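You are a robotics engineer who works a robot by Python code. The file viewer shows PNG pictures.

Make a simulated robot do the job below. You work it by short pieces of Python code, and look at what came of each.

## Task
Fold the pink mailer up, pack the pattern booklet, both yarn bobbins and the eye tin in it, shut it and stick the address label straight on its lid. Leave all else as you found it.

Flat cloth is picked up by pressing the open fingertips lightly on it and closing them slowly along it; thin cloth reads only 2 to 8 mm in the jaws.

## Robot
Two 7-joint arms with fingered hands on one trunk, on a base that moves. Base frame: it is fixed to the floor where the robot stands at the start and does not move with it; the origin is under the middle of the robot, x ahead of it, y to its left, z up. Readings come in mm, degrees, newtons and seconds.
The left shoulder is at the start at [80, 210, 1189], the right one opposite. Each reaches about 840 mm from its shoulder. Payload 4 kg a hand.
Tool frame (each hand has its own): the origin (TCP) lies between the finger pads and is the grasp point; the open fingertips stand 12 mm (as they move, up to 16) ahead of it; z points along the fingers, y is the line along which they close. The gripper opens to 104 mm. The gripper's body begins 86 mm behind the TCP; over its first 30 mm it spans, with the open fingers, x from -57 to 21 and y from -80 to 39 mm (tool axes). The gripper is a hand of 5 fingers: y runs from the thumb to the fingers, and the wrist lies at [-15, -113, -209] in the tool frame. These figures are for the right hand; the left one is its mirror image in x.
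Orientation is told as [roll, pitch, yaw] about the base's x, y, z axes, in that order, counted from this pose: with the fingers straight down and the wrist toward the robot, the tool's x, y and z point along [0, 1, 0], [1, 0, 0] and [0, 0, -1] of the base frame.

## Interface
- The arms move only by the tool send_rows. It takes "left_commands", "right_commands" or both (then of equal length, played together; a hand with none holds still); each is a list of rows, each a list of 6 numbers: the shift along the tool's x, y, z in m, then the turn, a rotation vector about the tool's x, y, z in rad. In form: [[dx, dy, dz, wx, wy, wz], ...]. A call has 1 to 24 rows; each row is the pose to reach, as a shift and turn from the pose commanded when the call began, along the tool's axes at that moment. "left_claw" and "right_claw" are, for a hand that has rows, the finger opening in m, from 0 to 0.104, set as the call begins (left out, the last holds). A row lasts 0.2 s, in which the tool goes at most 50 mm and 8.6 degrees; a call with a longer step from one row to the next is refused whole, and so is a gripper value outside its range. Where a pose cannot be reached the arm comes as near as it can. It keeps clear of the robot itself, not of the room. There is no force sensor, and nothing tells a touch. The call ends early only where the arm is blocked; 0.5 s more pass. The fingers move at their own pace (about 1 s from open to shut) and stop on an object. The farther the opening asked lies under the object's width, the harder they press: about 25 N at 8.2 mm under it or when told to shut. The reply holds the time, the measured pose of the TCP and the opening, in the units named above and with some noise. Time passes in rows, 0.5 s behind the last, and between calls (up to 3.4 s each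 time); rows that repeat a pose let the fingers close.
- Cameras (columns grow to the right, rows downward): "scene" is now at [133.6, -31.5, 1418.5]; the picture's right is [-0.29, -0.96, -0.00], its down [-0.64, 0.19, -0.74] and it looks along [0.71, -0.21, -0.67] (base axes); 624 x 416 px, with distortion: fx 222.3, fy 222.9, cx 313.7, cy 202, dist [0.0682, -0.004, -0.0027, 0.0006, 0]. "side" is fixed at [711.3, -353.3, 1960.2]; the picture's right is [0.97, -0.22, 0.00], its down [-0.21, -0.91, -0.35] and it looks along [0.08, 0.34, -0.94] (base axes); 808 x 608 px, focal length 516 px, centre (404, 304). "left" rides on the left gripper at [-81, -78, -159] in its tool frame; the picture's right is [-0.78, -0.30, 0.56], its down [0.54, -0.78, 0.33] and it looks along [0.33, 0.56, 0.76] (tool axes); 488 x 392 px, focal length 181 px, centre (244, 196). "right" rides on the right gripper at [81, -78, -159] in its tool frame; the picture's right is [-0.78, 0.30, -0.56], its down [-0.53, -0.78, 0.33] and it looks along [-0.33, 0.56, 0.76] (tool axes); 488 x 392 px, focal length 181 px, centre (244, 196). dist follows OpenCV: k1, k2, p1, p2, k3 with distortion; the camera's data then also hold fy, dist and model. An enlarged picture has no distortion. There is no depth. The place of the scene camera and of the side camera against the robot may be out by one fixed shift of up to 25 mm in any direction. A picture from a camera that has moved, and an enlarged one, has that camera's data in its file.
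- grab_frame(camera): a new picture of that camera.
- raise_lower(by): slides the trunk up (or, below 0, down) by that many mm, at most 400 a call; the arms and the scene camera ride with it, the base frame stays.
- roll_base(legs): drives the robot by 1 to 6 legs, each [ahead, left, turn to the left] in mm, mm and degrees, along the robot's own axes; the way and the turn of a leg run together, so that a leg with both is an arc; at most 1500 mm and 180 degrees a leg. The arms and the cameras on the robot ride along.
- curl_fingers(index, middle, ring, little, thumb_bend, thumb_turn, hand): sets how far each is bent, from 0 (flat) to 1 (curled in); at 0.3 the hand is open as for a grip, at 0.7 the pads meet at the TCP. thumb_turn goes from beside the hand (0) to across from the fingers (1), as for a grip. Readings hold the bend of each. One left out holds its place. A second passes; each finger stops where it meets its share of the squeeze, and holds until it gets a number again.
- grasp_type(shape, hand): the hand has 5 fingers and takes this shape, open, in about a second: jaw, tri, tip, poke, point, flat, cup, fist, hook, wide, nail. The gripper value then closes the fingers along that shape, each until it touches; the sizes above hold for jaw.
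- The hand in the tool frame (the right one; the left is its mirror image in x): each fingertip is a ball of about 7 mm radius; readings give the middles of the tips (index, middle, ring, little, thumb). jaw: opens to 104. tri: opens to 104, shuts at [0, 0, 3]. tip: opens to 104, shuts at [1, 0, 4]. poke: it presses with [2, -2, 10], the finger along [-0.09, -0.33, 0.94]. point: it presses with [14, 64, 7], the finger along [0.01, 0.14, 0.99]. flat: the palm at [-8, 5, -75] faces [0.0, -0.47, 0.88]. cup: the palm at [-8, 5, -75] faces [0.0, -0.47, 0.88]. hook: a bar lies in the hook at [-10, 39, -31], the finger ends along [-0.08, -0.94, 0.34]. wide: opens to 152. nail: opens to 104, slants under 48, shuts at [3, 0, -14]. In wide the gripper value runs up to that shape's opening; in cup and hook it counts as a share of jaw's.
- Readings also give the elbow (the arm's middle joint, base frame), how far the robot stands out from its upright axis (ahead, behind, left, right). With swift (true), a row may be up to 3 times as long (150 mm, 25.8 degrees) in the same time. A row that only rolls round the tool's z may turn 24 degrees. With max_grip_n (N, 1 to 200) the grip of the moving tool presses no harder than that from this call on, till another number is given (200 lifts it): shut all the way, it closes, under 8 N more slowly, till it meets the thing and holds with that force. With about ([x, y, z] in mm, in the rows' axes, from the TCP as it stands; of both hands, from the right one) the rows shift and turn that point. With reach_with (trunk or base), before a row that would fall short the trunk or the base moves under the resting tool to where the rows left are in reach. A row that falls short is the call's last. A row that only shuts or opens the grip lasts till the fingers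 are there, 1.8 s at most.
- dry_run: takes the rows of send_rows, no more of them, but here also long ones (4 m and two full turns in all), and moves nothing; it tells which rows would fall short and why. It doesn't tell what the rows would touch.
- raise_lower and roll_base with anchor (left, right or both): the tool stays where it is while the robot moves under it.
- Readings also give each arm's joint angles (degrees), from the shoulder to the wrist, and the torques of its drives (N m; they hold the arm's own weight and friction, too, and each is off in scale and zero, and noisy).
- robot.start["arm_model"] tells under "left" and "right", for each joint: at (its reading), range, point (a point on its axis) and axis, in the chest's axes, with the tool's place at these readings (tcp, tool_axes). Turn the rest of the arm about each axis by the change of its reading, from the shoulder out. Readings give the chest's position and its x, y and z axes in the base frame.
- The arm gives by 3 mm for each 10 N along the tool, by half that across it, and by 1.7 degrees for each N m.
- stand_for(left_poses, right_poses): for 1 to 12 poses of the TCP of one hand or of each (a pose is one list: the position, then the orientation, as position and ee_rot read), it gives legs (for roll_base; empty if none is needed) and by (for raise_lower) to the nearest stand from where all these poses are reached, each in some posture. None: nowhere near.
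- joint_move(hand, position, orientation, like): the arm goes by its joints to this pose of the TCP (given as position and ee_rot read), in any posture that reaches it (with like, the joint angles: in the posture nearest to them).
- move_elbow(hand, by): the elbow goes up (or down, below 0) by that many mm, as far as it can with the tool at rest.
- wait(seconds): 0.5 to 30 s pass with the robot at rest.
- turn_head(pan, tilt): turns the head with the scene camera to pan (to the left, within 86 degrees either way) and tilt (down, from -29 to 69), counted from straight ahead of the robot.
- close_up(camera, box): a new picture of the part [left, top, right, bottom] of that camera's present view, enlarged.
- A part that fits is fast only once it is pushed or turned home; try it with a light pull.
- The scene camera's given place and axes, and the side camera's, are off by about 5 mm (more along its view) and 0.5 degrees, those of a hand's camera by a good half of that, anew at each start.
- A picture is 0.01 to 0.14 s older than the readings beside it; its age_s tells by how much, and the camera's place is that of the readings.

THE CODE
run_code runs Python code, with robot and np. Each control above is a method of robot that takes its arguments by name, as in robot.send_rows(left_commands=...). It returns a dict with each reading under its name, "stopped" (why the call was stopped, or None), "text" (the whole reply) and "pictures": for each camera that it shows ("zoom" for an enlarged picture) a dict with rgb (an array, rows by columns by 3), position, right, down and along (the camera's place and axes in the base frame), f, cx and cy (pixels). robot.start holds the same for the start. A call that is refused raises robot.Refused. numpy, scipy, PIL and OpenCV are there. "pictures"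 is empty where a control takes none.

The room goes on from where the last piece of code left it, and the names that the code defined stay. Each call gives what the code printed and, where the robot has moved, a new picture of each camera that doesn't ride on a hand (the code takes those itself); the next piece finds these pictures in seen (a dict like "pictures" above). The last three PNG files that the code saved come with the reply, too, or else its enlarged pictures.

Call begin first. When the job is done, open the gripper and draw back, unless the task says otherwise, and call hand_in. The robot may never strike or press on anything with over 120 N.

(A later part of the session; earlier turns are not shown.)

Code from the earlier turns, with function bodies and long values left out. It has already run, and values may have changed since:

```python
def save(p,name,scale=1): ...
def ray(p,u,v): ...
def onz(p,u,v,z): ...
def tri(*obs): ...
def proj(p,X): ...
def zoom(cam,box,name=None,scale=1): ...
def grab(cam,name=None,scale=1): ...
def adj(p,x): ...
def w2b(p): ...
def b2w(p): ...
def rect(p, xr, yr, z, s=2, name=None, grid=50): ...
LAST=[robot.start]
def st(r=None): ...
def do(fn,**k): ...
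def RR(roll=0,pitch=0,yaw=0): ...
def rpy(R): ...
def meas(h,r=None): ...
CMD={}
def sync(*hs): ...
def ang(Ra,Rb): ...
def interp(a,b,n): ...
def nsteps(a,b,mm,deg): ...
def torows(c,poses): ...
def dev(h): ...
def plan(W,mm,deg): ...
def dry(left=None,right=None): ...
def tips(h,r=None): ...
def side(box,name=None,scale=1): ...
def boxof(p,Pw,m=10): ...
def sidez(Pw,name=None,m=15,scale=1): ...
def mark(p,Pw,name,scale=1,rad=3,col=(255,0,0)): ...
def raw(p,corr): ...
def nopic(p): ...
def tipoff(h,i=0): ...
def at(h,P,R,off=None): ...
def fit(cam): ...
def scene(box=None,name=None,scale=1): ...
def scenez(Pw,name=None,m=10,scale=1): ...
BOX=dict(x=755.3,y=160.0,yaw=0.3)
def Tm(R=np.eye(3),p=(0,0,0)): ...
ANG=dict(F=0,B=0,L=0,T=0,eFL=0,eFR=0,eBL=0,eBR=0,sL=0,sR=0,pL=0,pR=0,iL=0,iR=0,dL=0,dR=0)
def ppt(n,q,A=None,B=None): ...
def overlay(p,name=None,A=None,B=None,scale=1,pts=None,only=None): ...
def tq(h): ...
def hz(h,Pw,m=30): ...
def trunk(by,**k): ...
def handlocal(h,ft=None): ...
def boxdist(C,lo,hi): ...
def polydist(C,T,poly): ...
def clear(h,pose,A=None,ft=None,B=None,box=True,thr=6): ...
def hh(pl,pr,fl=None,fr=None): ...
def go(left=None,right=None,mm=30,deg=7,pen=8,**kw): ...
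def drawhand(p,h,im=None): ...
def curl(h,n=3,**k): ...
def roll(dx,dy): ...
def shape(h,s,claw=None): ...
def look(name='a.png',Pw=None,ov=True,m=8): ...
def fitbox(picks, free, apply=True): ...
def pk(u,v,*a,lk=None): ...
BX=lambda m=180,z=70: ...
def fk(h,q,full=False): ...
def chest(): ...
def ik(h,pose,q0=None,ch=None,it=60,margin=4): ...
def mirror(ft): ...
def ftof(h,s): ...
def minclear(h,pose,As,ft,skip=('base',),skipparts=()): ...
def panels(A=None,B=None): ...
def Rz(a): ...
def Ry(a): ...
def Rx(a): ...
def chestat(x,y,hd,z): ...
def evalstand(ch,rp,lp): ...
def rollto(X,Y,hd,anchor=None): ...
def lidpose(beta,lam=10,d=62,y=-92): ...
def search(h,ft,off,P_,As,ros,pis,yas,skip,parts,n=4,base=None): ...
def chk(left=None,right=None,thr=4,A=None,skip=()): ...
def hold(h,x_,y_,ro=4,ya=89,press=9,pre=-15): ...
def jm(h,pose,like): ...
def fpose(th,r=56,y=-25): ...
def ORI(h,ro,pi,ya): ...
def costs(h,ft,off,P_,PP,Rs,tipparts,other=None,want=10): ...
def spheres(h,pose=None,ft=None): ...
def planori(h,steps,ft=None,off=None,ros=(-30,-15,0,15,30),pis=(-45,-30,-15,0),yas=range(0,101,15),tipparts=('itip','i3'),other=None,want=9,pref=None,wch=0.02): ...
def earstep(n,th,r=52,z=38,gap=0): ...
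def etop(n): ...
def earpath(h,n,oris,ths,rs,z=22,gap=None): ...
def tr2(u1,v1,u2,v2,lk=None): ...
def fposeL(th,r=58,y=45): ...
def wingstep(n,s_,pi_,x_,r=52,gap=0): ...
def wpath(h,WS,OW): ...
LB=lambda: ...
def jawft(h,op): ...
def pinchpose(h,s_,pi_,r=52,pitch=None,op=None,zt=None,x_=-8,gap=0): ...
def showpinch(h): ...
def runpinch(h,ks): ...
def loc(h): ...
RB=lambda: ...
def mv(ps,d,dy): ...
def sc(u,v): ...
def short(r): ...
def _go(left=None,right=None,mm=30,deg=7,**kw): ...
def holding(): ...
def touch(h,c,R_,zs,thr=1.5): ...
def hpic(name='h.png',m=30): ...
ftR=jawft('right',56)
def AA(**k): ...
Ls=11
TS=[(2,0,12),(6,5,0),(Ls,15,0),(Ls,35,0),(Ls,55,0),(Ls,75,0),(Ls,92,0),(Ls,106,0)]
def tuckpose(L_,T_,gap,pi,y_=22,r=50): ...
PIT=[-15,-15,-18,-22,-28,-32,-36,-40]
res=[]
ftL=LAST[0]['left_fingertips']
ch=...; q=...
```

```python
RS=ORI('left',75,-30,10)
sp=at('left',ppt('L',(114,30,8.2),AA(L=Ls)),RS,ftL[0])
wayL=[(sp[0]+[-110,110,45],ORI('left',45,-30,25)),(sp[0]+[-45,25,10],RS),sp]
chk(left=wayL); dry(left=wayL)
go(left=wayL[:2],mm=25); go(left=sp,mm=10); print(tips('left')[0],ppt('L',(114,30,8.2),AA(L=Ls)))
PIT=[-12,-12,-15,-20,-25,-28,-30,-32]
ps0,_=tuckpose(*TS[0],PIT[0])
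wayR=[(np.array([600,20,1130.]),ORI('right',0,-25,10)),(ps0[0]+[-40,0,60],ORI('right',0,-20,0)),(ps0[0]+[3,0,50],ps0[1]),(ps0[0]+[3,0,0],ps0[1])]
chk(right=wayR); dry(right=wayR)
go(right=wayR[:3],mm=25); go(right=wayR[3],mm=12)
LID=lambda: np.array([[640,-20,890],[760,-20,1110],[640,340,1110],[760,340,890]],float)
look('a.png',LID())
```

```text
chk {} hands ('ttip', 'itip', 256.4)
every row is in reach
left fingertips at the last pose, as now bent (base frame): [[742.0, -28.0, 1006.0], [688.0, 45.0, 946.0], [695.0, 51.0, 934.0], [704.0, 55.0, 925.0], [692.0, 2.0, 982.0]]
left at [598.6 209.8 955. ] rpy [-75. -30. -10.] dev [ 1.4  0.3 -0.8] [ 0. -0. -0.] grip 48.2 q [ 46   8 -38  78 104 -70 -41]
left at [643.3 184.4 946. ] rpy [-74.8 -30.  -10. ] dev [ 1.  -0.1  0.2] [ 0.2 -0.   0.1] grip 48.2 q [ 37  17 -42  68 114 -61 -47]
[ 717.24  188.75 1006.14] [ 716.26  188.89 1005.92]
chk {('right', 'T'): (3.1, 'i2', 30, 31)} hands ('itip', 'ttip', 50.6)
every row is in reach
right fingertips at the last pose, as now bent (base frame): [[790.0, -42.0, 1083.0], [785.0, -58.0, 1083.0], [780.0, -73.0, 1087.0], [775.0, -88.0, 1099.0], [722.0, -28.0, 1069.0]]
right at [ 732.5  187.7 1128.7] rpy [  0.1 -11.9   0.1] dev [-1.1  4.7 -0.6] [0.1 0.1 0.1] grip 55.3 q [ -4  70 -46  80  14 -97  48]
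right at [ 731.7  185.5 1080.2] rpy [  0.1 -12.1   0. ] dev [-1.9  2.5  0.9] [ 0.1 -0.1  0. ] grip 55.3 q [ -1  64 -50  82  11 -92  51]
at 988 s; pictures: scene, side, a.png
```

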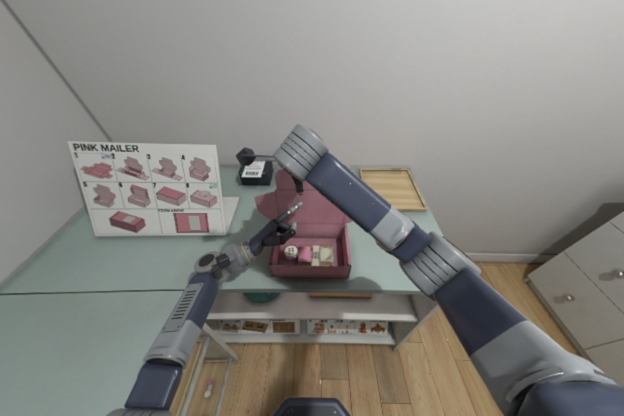

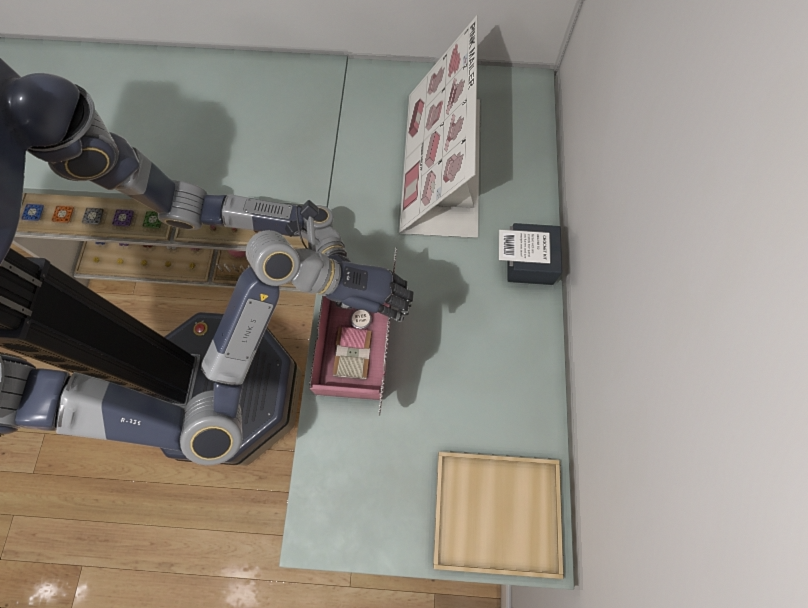

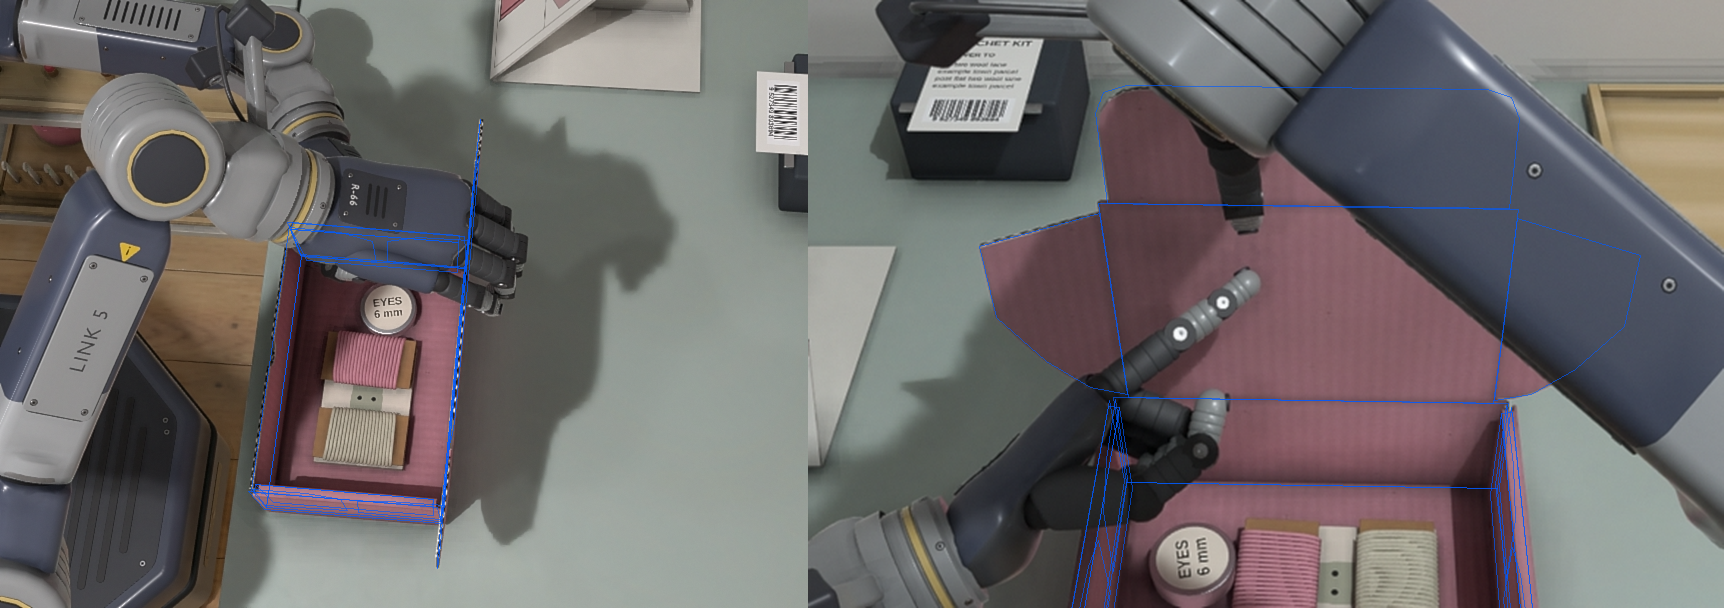

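```python
PT=[tuckpose(*s,pi)[0] for s,pi in zip(TS,PIT)]
go(right=PT[1:5],mm=6,deg=3); ANG.update(L=Ls,T=55)
print(np.round(tips('left')[0],1),np.round(dev('left')[0],1))
look('a.png',LID())
```

```text
right at [ 647.9  183.6 1055.3] rpy [  0.  -25.2  -0. ] dev [ 0.1 -0.1  2.5] [ 0.  -0.2 -0. ] grip 55.2 q [  4  50 -65 105 -10 -97  61]
[ 712.8  184.5 1003.2] [-1.1 -0.8 -0.4]
at 992 s; pictures: scene, side, a.png
```

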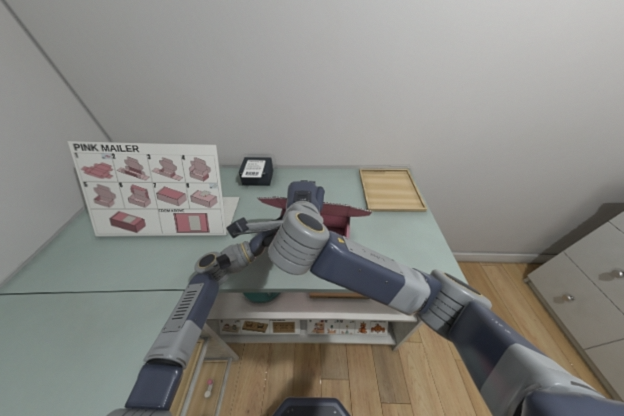

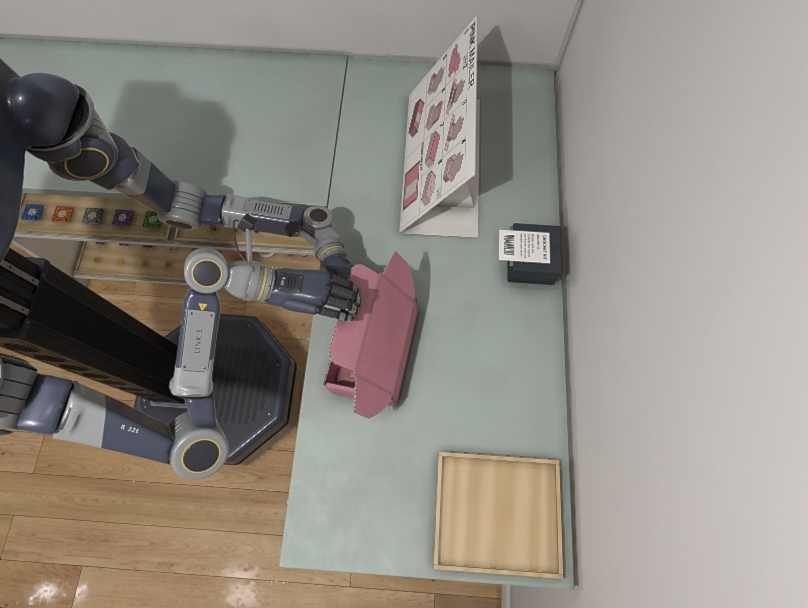

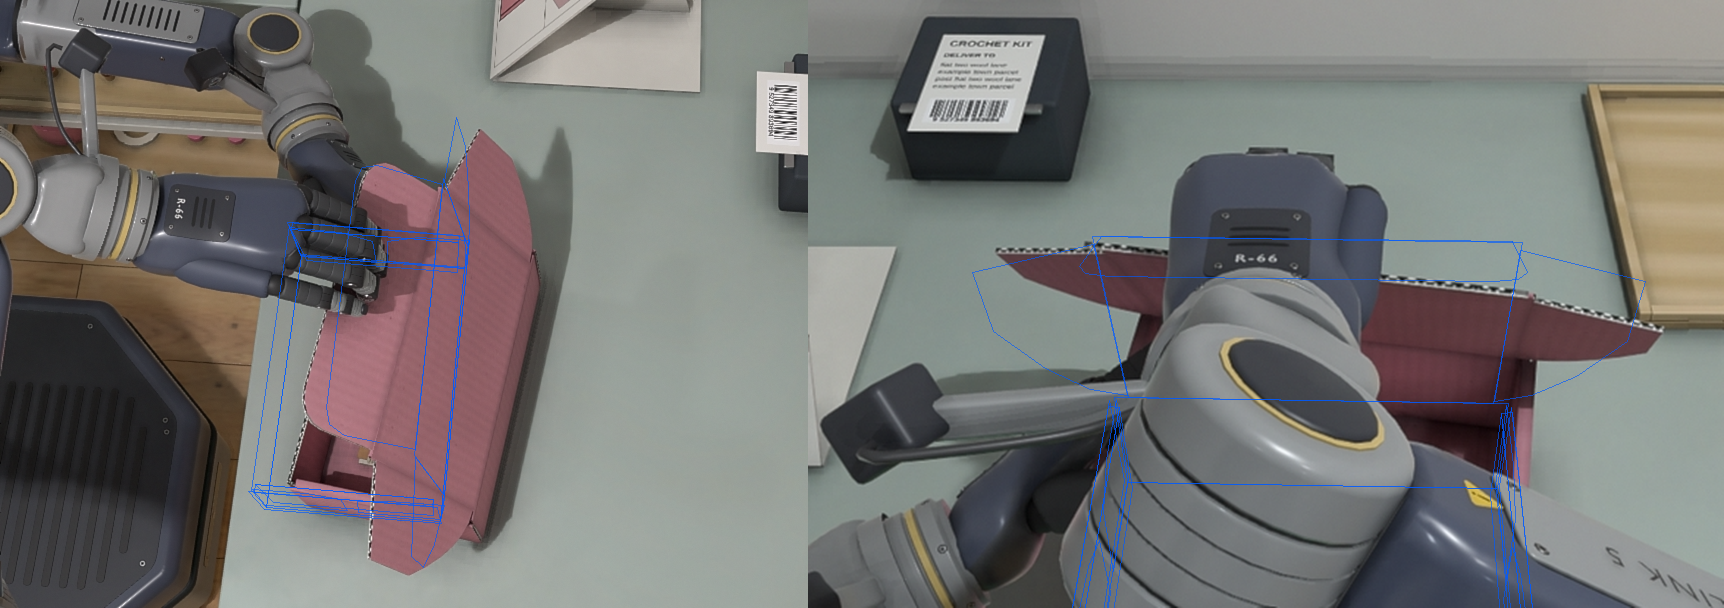

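```python
p,R=CMD['right']
go(right=[(p+[20,0,14],R),(p+[45,0,28],R),(p+[70,0,45],R),(p+[70,0,85],R)],mm=8)
look('a.png',LID()+[40,0,0],ov=False)
p,R=CMD['left']
go(left=[(p+[-45,25,0],R),(p+[-110,120,40],ORI('left',45,-30,25))],mm=15)
p,R=CMD['right']
go(right=[(np.array([590,-20,1130.]),ORI('right',0,-25,20)),(np.array([560,-80,1060.]),ORI('right',0,-25,25))],mm=25)
BOX['x']+=40;BOX['yaw']=-7;BOX['y']-=5;ANG.update(L=18,T=12)
look('b.png')
```

```text
right at [ 716.7  184.7 1137.7] rpy [ -0.1 -25.    0.1] dev [-1.2  1.1 -0.1] [-0.1 -0.   0.1] grip 55.9 q [  0  65 -53  92   2 -94  53]
left at [533.  305.9 985.6] rpy [-45.3 -29.9 -24.9] dev [ 0.7  1.4 -0.2] [-0.2  0.2 -0. ] grip 47.4 q [ 62   5 -30 103  82 -94 -35]
right at [ 559.2  -77.6 1060.6] rpy [ -0.1 -25.2  25.1] dev [-0.8  2.4  0.6] [ 0.  -0.2  0.1] grip 55.9 q [ 74  20 -46 130  55 -86 -22]
at 1003 s; pictures: scene, side, a.png, b.png
```

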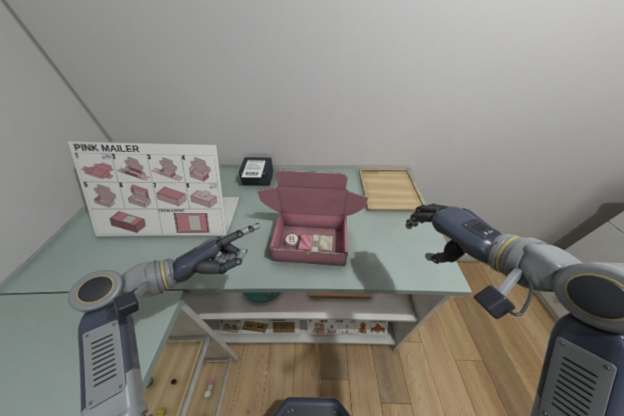

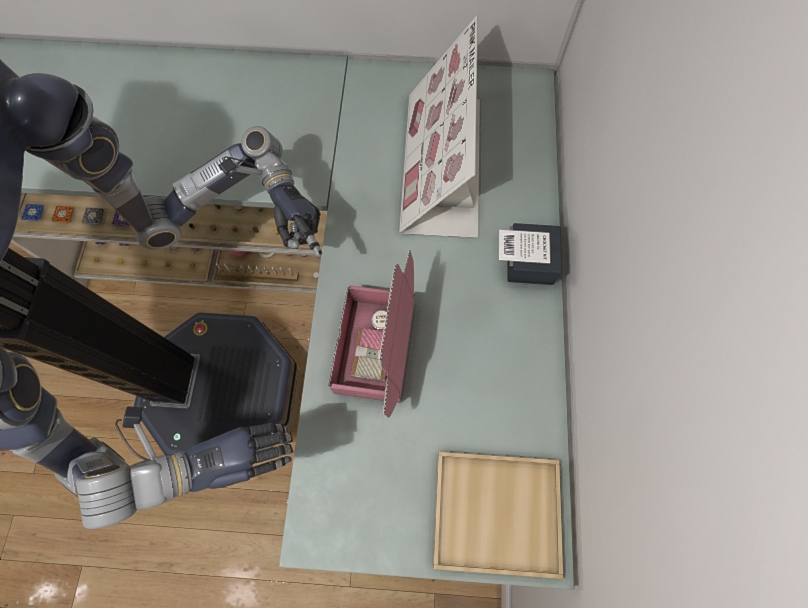

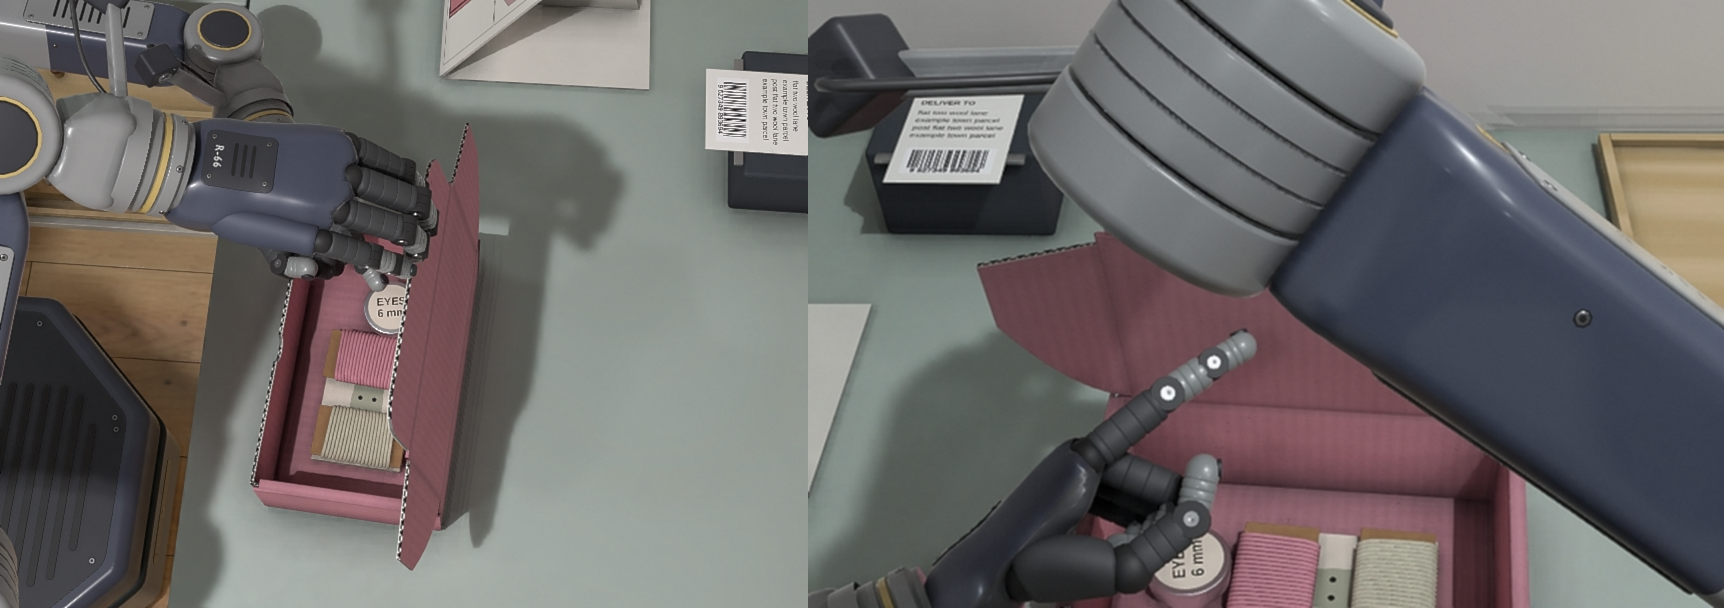

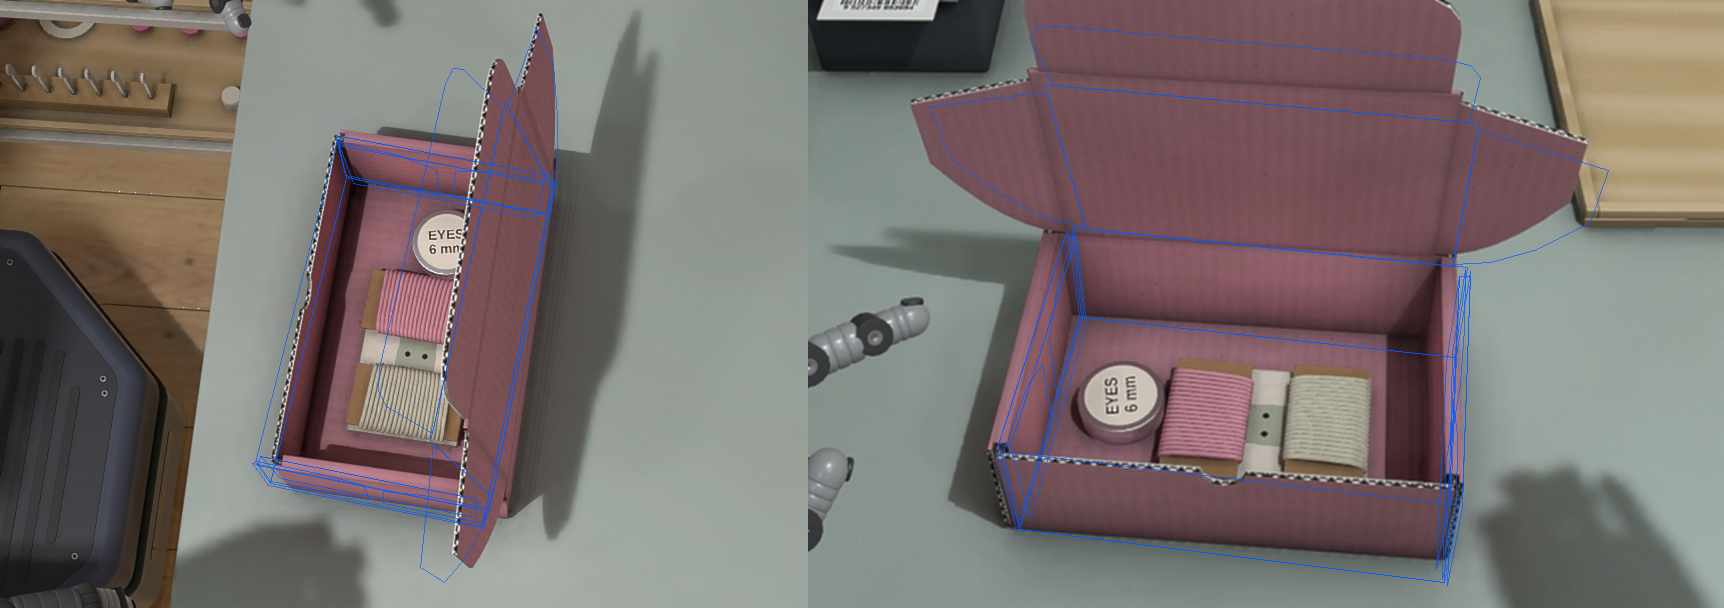

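```python
fitbox([pk(541,15,'dL',(111,63.5)),pk(455,553,'dR',(111,-63.5)),pk(338,138,'F',(-72.5,110.5)),pk(276,461,'F',(-72.5,-110.5)),pk(1031,69,'L',(140,102.5)),pk(1461,91,'L',(140,-102.5)),pk(465,220,'T',(67,-80),(67,80)),pk(912,101,'dL',(111,63.5)),pk(1586,142,'dR',(111,-63.5)),pk(998,453,'F',(-72.5,110.5)),pk(1456,486,'F',(-72.5,-110.5)),pk(1260,241,'L',(0,-100),(0,100)),pk(1260,325,'B',(0,-100),(0,100))],['x','y','yaw','F','B','L','T'])
look('b.png')
shape('left','jaw',claw=0.045)
for x_ in (-25,-35,-42):
    for ro in (0,-10):
        RL=Rz(BOX['yaw'])@ORI('left',ro,-1,90)
        print(x_,ro,clear('left',(ppt('base',(x_,109,46)),RL),thr=12),clear('left',(ppt('base',(x_-10,109,110)),RL),thr=12))
```

```text
{'x': 708.5, 'y': 159.6, 'yaw': -4.0, 'F': 88.0, 'B': 89.9, 'L': 9.8, 'T': 1.8} res mm [ 0.1 -0.2  1.1  2.  -0.2 -1.3 -1.2  0.7 -0.8  0.9  0.3  1.5  0.   0.1  0.2  1.  -1.5 -1.  -0.9 -0.9 -0.9  0.9 -0.1]
left [[-5.9, 28.9, 3.7], [11.7, 29.1, 4.6], [26.8, 29.5, 0.2], [43.7, 31.6, -12.1], [0.1, -29.9, 2.4]] [0.53, 0.53, 0.53, 0.53, 0.54, 1.0]
-25 0 [] []
-25 -10 [] []
-35 0 [] []
-35 -10 [] []
-42 0 [] []
-42 -10 [('F', 'i1', 11.1)] []
at 1008 s; pictures: scene, side, b.png
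```

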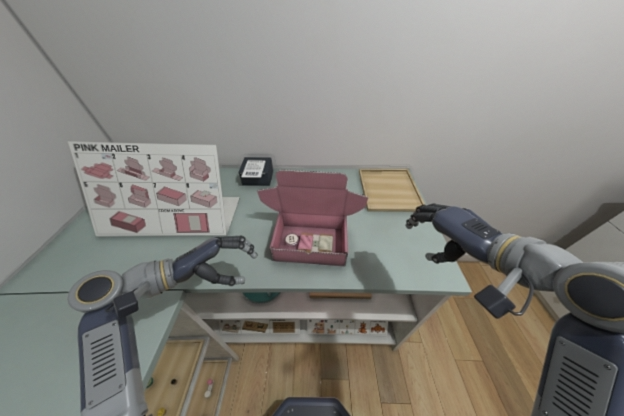

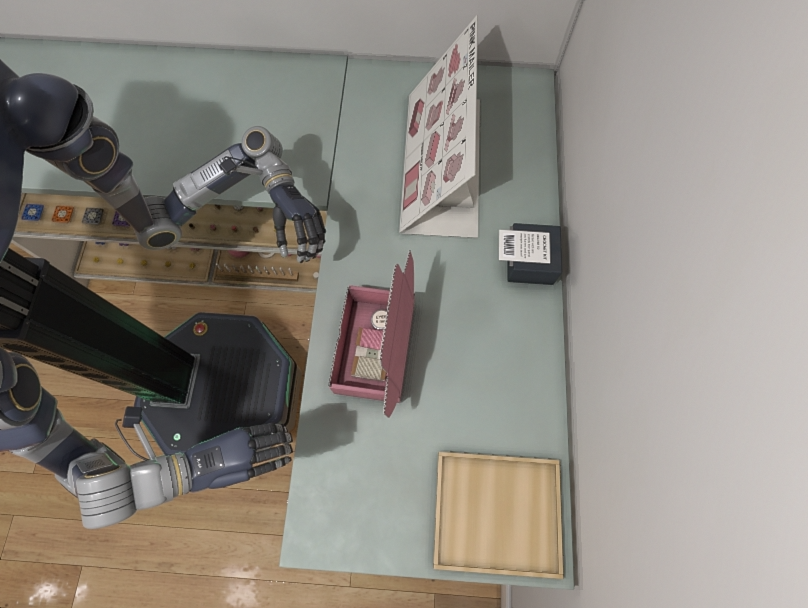

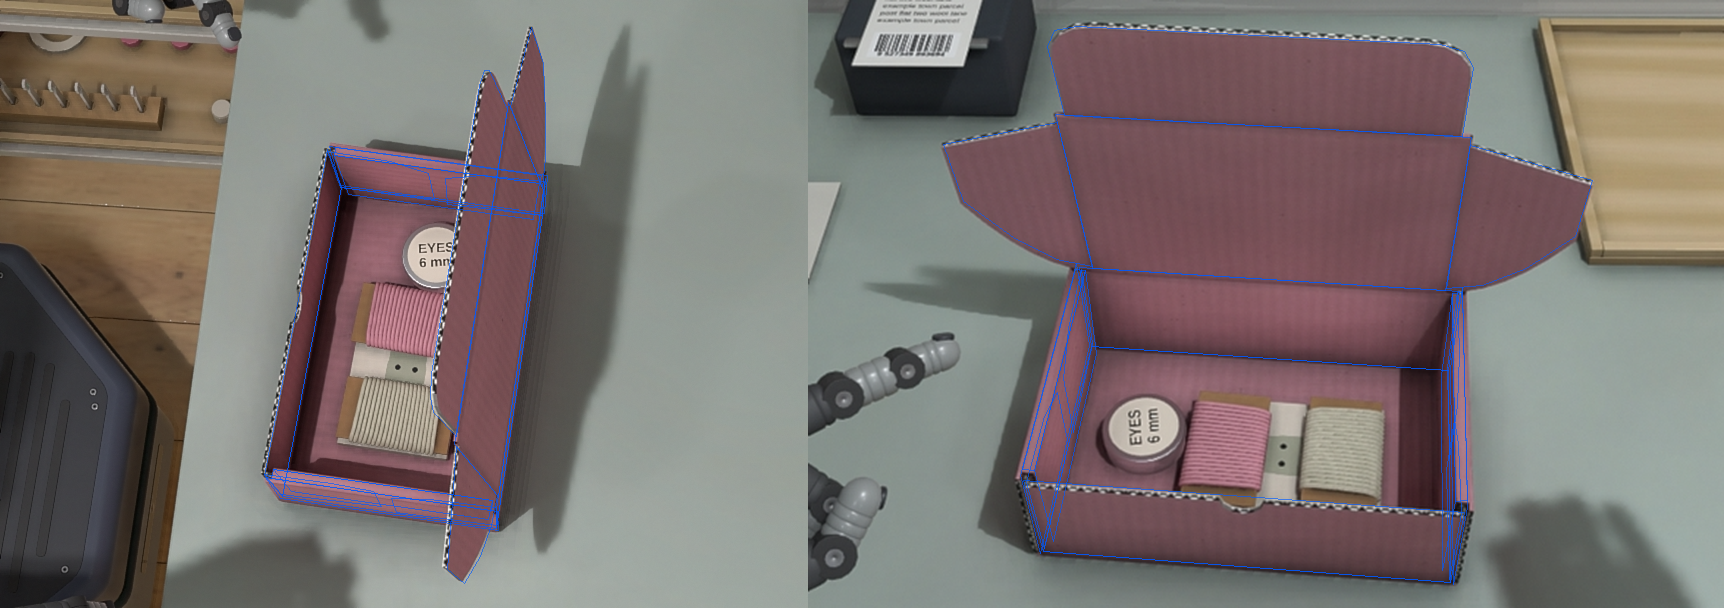

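```python
RL=Rz(BOX['yaw'])@ORI('left',0,-1,90); xh=-28
a_=(ppt('base',(xh-10,109,115)),RL); b_=(ppt('base',(xh,109,44)),RL)
way=[(a_[0]+[-60,30,30],ORI('left',15,-15,60)),a_]
chk(left=way+[b_]); dry(left=way+[b_])
go(left=way,mm=25); go(left=b_,mm=12)
r=go(left=[b_]*7,left_claw=0.0,max_grip_n=25); print(r['left_fingertips'])
Bn=dict(BOX);Bn.update(x=668,y=159.5,yaw=0)
c0=np.array([BOX['x'],BOX['y'],0]);c1=np.array([Bn['x'],Bn['y'],0]);dR_=Rz(Bn['yaw']-BOX['yaw'])
t_=(c1+dR_@(b_[0]-c0),dR_@RL)
go(left=t_,mm=5,deg=1); BOX.update(Bn)
look('b.png')
```

```text
chk {} hands ('palm', 'itip', 306.4)
every row is in reach
left fingertips at the last pose, as now bent (base frame): [[723.0, 33.0, 862.0], [738.0, 27.0, 862.0], [753.0, 20.0, 866.0], [767.0, 13.0, 878.0], [749.0, 86.0, 862.0]]
left at [680.  271.4 937. ] rpy [  0.   -1.1 -93.9] dev [1.7 0.4 0.7] [-0.1  0.   0.1] grip 44.0 q [ 25  57 -48  60  76 -92 -73]
left at [690.  271.4 865.4] rpy [  0.   -1.2 -93.9] dev [1.8 1.1 0.1] [-0.2  0.   0.1] grip 44.0 q [ 22  54 -49  49  75 -85 -83]
left at [689.9 271.3 865.9] rpy [ -0.1  -1.2 -93.9] dev [1.7 1.  0.6] [-0.2  0.1  0.1] grip 0.3 q [ 22  54 -49  49  75 -85 -83]
[[-6.7, 8.3, 5.6], [11.0, 7.3, 3.1], [27.0, 5.8, 0.5], [42.7, 3.4, -11.8], [-2.1, -10.6, 2.9]]
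left at [640.7 270.1 864.3] rpy [ -0.2  -1.  -89.8] dev [ 0.7  1.6 -1. ] [-0.   0.2  0.2] grip 0.3 q [ 31  45 -53  68  71 -85 -72]
at 1018 s; pictures: scene, side, b.png
```

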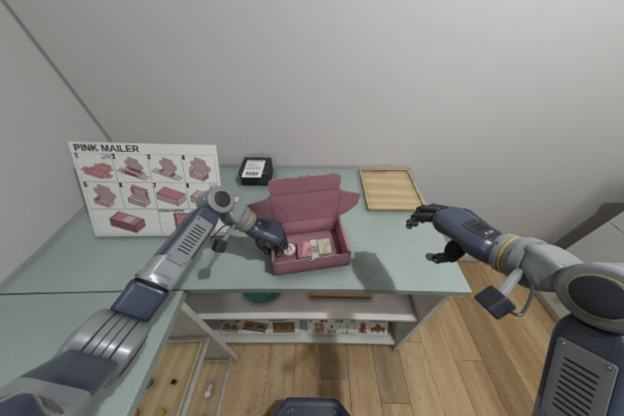

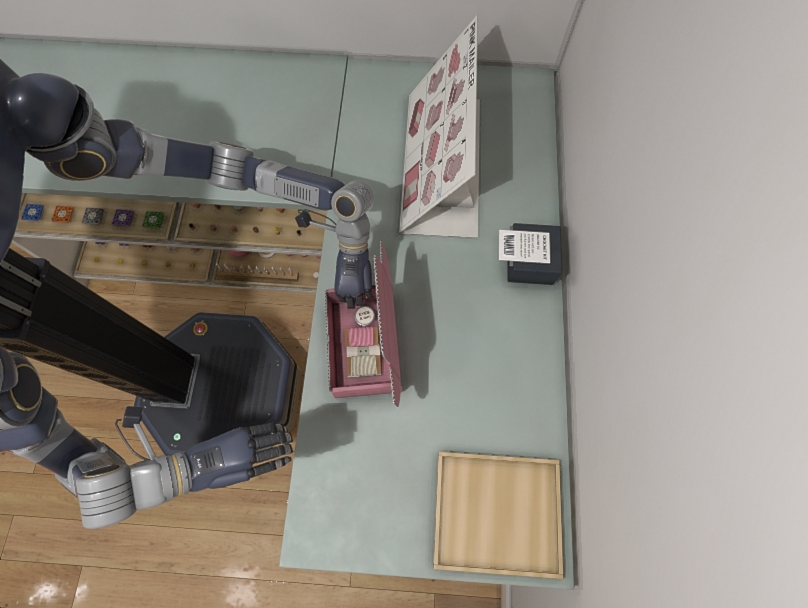

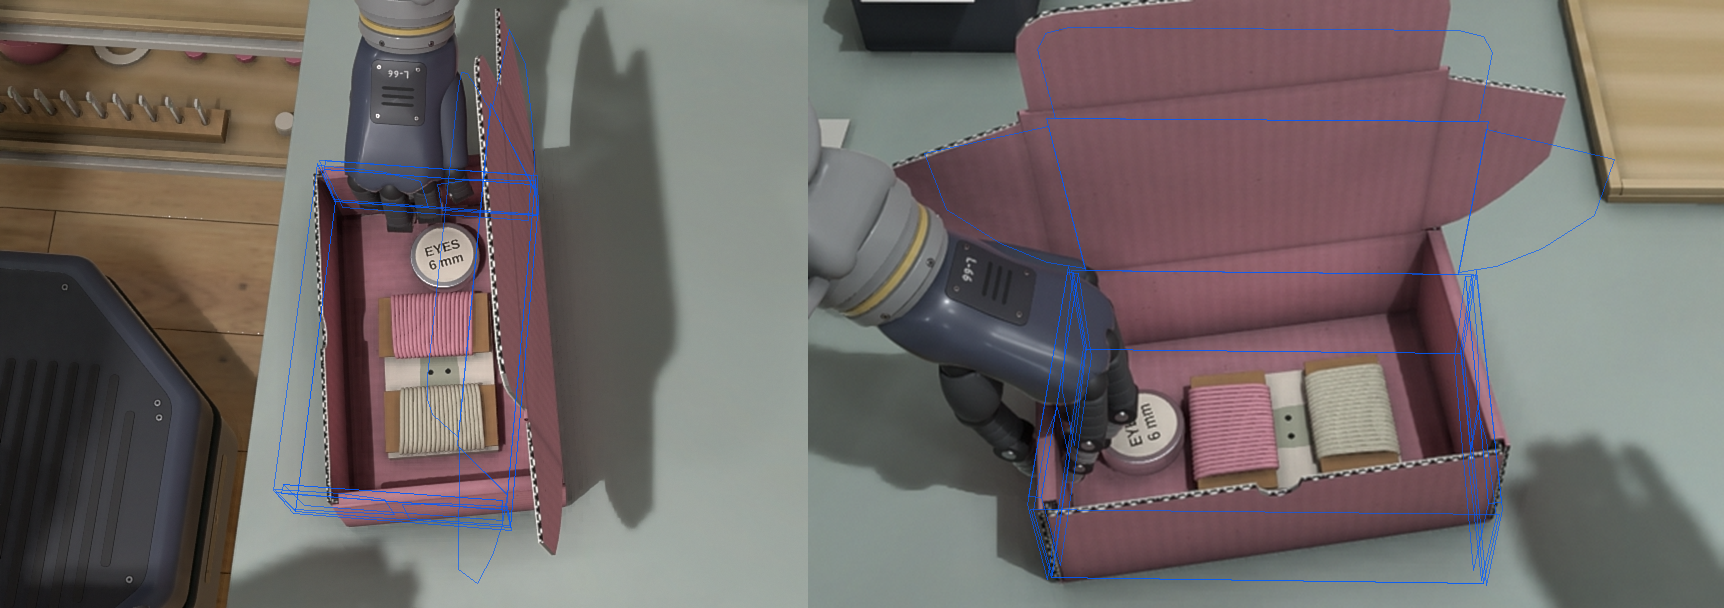

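```python
BOX.update(yaw=10,x=688)
fitbox([pk(499,10,'dL',(111,63.5)),pk(540,542,'dR',(111,-63.5)),pk(318,172,'F',(-72.5,110.5)),pk(333,500,'F',(-72.5,-110.5)),pk(1021,112,'L',(140,102.5)),pk(1448,68,'L',(140,-102.5)),pk(486,220,'T',(67,-80),(67,80)),pk(894,165,'dL',(111,63.5)),pk(1564,96,'dR',(111,-63.5)),pk(1044,515,'F',(-72.5,110.5)),pk(1503,448,'F',(-72.5,-110.5)),pk(1260,251,'L',(0,-100),(0,100)),pk(1260,328,'B',(0,-100),(0,100))],['x','y','yaw','F','B','L','T'])
RRt=Rz(BOX['yaw'])@ORI('right',0,-1,90)
a_=(ppt('base',(xh-10,-109,115)),RRt); b_=(ppt('base',(xh,-109,44)),RRt)
way=[(a_[0]+[-50,-50,40],ORI('right',0,-10,70)),a_]
go(right=[CMD['right']]*2,right_claw=0.045,quiet=True)
chk(right=way+[b_]); dry(right=way+[b_])
go(right=way,mm=25); go(right=b_,mm=12)
look('b.png')
```

```text
{'x': 684.6, 'y': 165.9, 'yaw': 9.3, 'F': 88.3, 'B': 91.7, 'L': 5.6, 'T': 2.8} res mm [-0.8 -0.9  0.9  1.1 -0.7  0.8 -1.9  0.9 -1.4  0.3  0.1  0.4 -0.  -0.6 -0.1  0.5 -0.8  0.5 -3.  -1.4  0.4  0.1 -0.1]
chk {} hands ('m1', 'm1', 134.7)
every row is in reach
right fingertips at the last pose, as now bent (base frame): [[659.0, -114.0, 862.0], [676.0, -116.0, 862.0], [692.0, -118.0, 866.0], [707.0, -118.0, 878.0], [657.0, -175.0, 862.0]]
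right at [666.1  55.2 938.3] rpy [-0.1 -1.2 99.4] dev [1.4 2.9 2. ] [ 0.2 -0.1  0.1] grip 45.1 q [ 26  58 -55  62  82 -91 -74]
right at [674.9  55.  864.6] rpy [ 0.  -0.8 99.2] dev [ 0.4  1.2 -0.7] [-0.2 -0.  -0.1] grip 45.1 q [ 23  55 -57  52  80 -84 -83]
at 1023 s; pictures: scene, side, b.png
```

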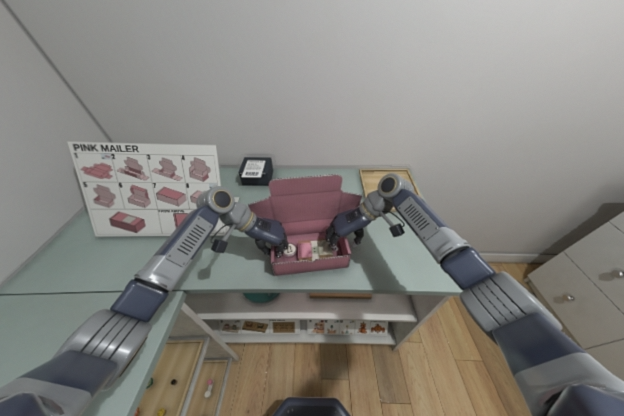

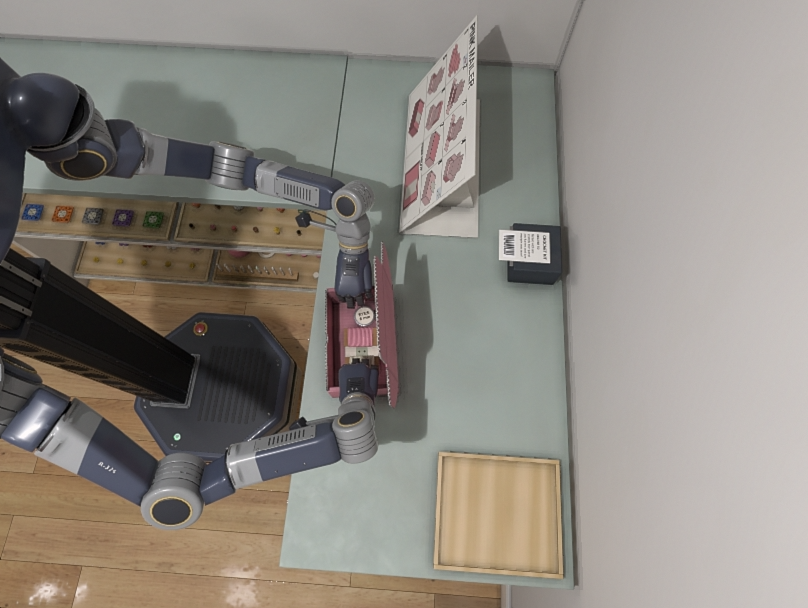

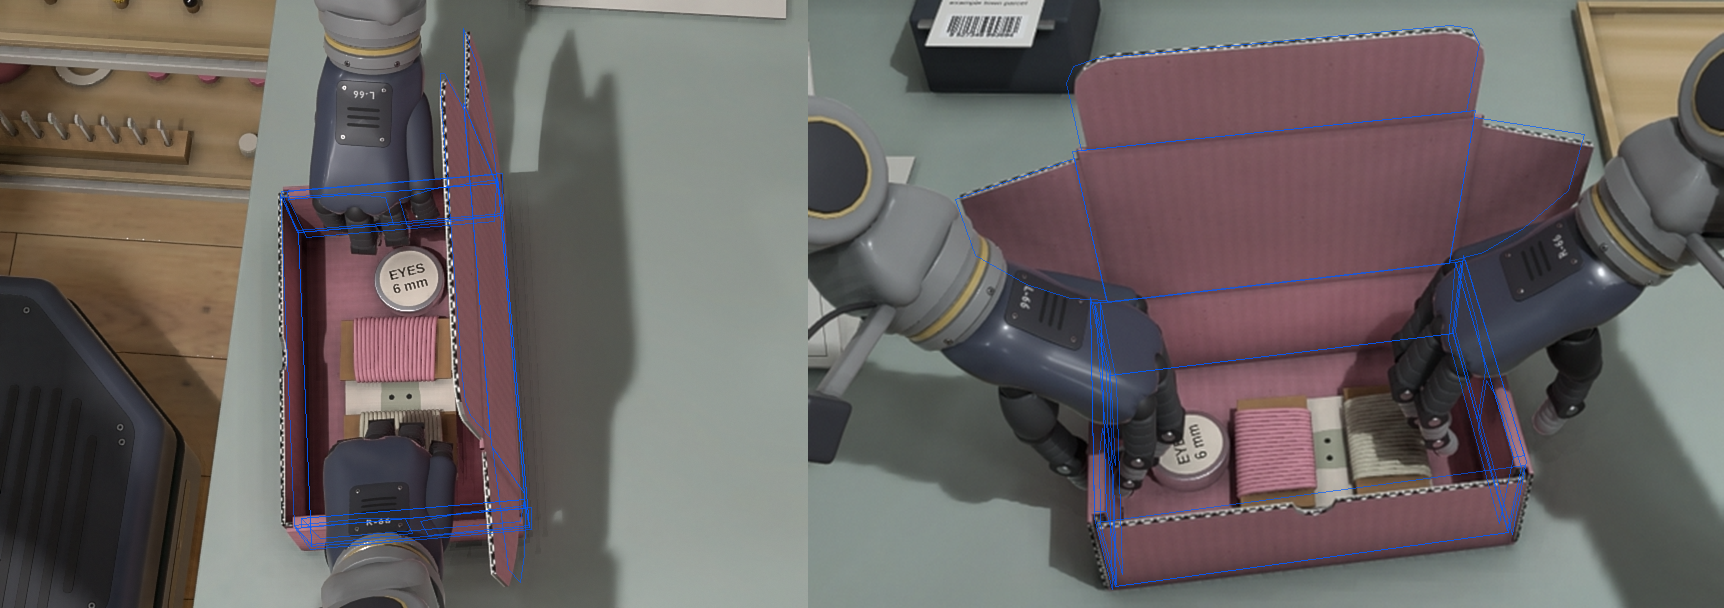

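```python
r=go(right=[b_]*7,right_claw=0.0,max_grip_n=12); print(r['right_fingertips'])
BOX.update(x=668,y=159.5,yaw=0)
RRt=ORI('right',0,-1,90)
go(right=(ppt('base',(xh,-109,44)),RRt),mm=5,deg=1.5)
r=go(left=[CMD['left']]*5,right=[CMD['right']]*5,left_claw=0.045,right_claw=0.045)
pl,Rl=CMD['left'];pr,Rr=CMD['right']
go(left=[(pl+[-5,0,40],Rl),(pl+[-15,10,80],Rl),(pl+[-70,110,110],Rl)],right=[(pr+[-5,0,40],Rr),(pr+[-15,-10,80],Rr),(pr+[-70,-110,110],Rr)],mm=20)
look('b.png')
```

```text
right at [674.7  55.2 865. ] rpy [-0.1 -0.7 99.6] dev [ 0.1  1.3 -0.3] [-0.3 -0.1  0.3] grip 3.5 q [ 23  55 -57  52  80 -84 -83]
[[6.4, 7.5, 4.1], [-11.1, 7.3, 3.7], [-26.5, 7.3, 0.9], [-42.9, 7.3, -11.2], [0.1, -12.4, 2.5]]
right at [638.8  52.7 866.4] rpy [-0.2 -1.2 90.5] dev [-1.2  2.2  1.1] [ 0.2 -0.2  0.5] grip 3.6 q [ 33  47 -60  69  75 -81 -70]
left at [641.2 268.5 865. ] rpy [ -0.2  -1.1 -89.9] dev [ 1.2  0.  -0.3] [-0.1  0.2  0.1] grip 43.0 q [ 31  45 -53  68  71 -85 -72]
right at [640.   51.5 866.8] rpy [-0.2 -1.3 90. ] dev [0.  1.  1.5] [ 0.3 -0.2 -0. ] grip 43.0 q [ 33  47 -60  69  75 -81 -70]
left at [573.3 380.1 972.6] rpy [ -0.1  -1.1 -89.9] dev [ 3.3  1.6 -2.7] [-0.1  0.1  0.1] grip 43.3 q [  55   50  -56   88   83 -103  -67]
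right at [571.5 -58.2 976.9] rpy [-0.2 -1.3 89.9] dev [1.5 1.3 1.6] [ 0.3 -0.2 -0.1] grip 43.0 q [  54   50  -55   90   83 -103  -65]
at 1034 s; pictures: scene, side, b.png
```

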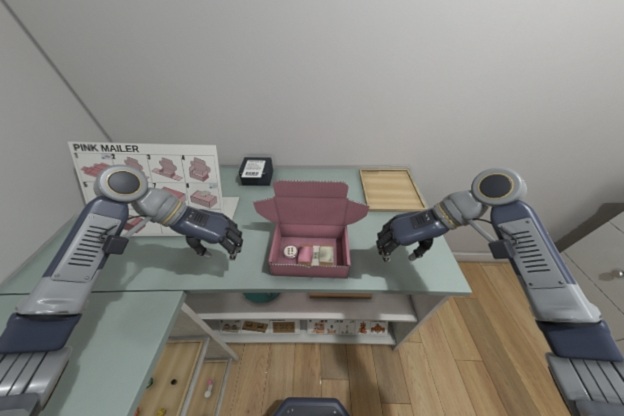

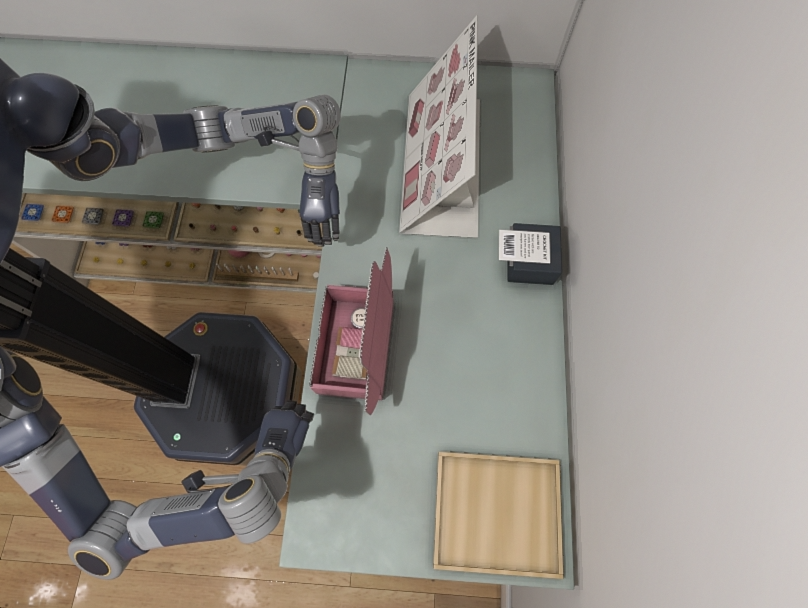

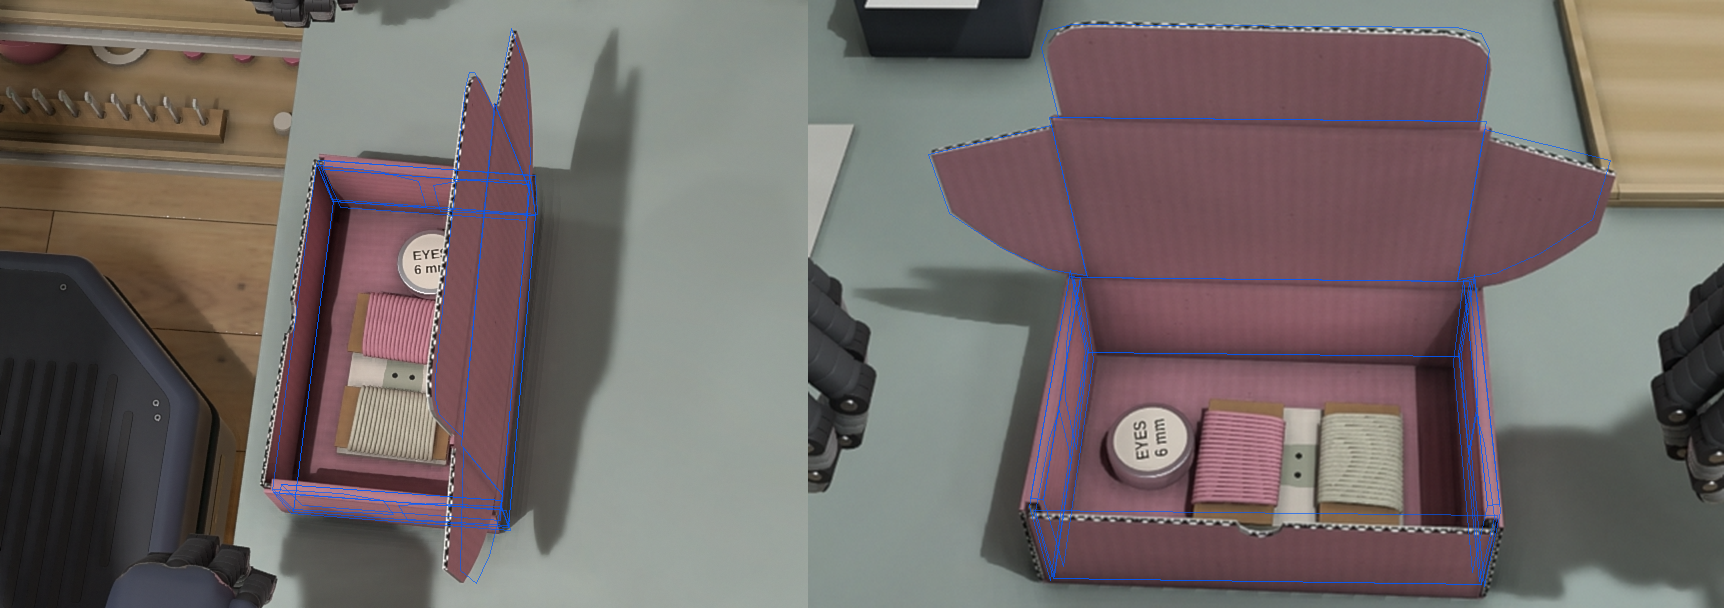

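```python
fitbox([pk(514,32,'dL',(111,63.5)),pk(445,569,'dR',(111,-63.5)),pk(318,162,'F',(-72.5,110.5)),pk(264,486,'F',(-72.5,-110.5)),pk(1052,117,'L',(140,102.5)),pk(1488,129,'L',(140,-102.5)),pk(448,220,'T',(67,-80),(67,80)),pk(1270,27,'T',(67,-80),(67,80)),pk(931,154,'dL',(111,63.5)),pk(1614,174,'dR',(111,-63.5)),pk(1026,516,'F',(-72.5,110.5)),pk(1497,531,'F',(-72.5,-110.5)),pk(1260,281,'L',(0,-100),(0,100)),pk(1260,358,'B',(0,-100),(0,100))],['x','y','yaw','F','B','L','T'])
RL=Rz(BOX['yaw'])@ORI('left',0,-1,90); hl_up=(ppt('base',(xh-10,109,115)),RL); hl=(ppt('base',(xh,109,44)),RL)
def tuckpinch(L_,T_,r=51,y_=30,lag=0):
    A_=AA(L=L_,T=T_); th=A_['B']-90+L_+T_
    return (ppt('T',(r,y_,0),A_),Rz(BOX['yaw'])@ORI('right',0,-(th-lag),0)),A_
L0=ANG['L'];T0_=ANG['T']
TP_=[(L0,T0_),(L0-1,20),(L0-2,35),(L0-3,50),(L0-3,65),(L0-3,80),(L0-3,95),(L0-3,107)]
ft0=jawft('right',3);ftl=jawft('left',5);q=None
for s in TP_:
    ps,A_=tuckpinch(*s); q,e,_,el=ik('right',ps,q if q is not None else [0,50,-40,80,0,-90,45],it=120)
    print(np.round(s),np.round(ps[0]),[c for c in clear('right',ps,A_,ft0,thr=8) if c[0]!='T'],clear('left',hl,A_,ftl,thr=8)[0:0],[c for c in clear('left',hl,A_,ftl,thr=15) if c[0] in('T','L','dL')],hh(hl,ps,ftl,ft0),round(e),np.round(q).astype(int),np.round(el))
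```

```text
{'x': 665.4, 'y': 159.9, 'yaw': -1.5, 'F': 87.1, 'B': 91.3, 'L': 6.6, 'T': 0.6} res mm [-0.3 -0.7  0.7  1.1 -1.6 -1.2 -1.2  0.1 -0.3  1.   0.6  0.9 -0.5  0.7  0.3 -0.6  0.5 -1.2  0.9 -1.8 -1.8 -0.8  0.6 -0.1]
[7. 1.] [ 710.  189. 1083.] [] [] [] ('palm', 'ttip', 120.9) 0 [-10  59 -36  82   2 -99  44] [ 459.  -23. 1076.]
[ 6. 20.] [ 697.  189. 1078.] [] [] [] ('palm', 'ttip', 113.6) 0 [ -8  46 -44  96 -18 -89  49] [ 419.  -41. 1026.]
[ 5. 35.] [ 689.  189. 1072.] [] [] [] ('cam', 'cam', 99.8) 0 [ -6  35 -50  99 -37 -78  55] [374. -54. 991.]
[ 4. 50.] [ 683.  189. 1063.] [] [] [] ('cam', 'cam', 71.0) 0 [ -3  24 -54  97 -61 -65  68] [325. -65. 965.]
[ 4. 65.] [ 677.  190. 1051.] [] [] [] ('cam', 'cam', 57.9) 0 [  0  17 -57  89 -90 -59  90] [290. -72. 954.]
[ 4. 80.] [ 674.  190. 1038.] [] [] [] ('palm', 't1', 62.2) 0 [   1   18  -61   75 -112  -67  113] [295. -74. 955.]
[ 4. 95.] [ 674.  190. 1025.] [] [] [] ('palm', 't1', 42.0) 0 [  -6   25  -61   54 -121  -85  128] [331. -61. 968.]
[  4. 107.] [ 677.  190. 1014.] [('table', 'wrist', -14.3), ('F', 'cuff', -13.2)] [] [] ('palm', 't1', 31.3) 0 [ -17   34  -59   31 -120 -103  139] [368. -24. 989.]
at 1034 s; pictures: none, as the robot has not moved
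```

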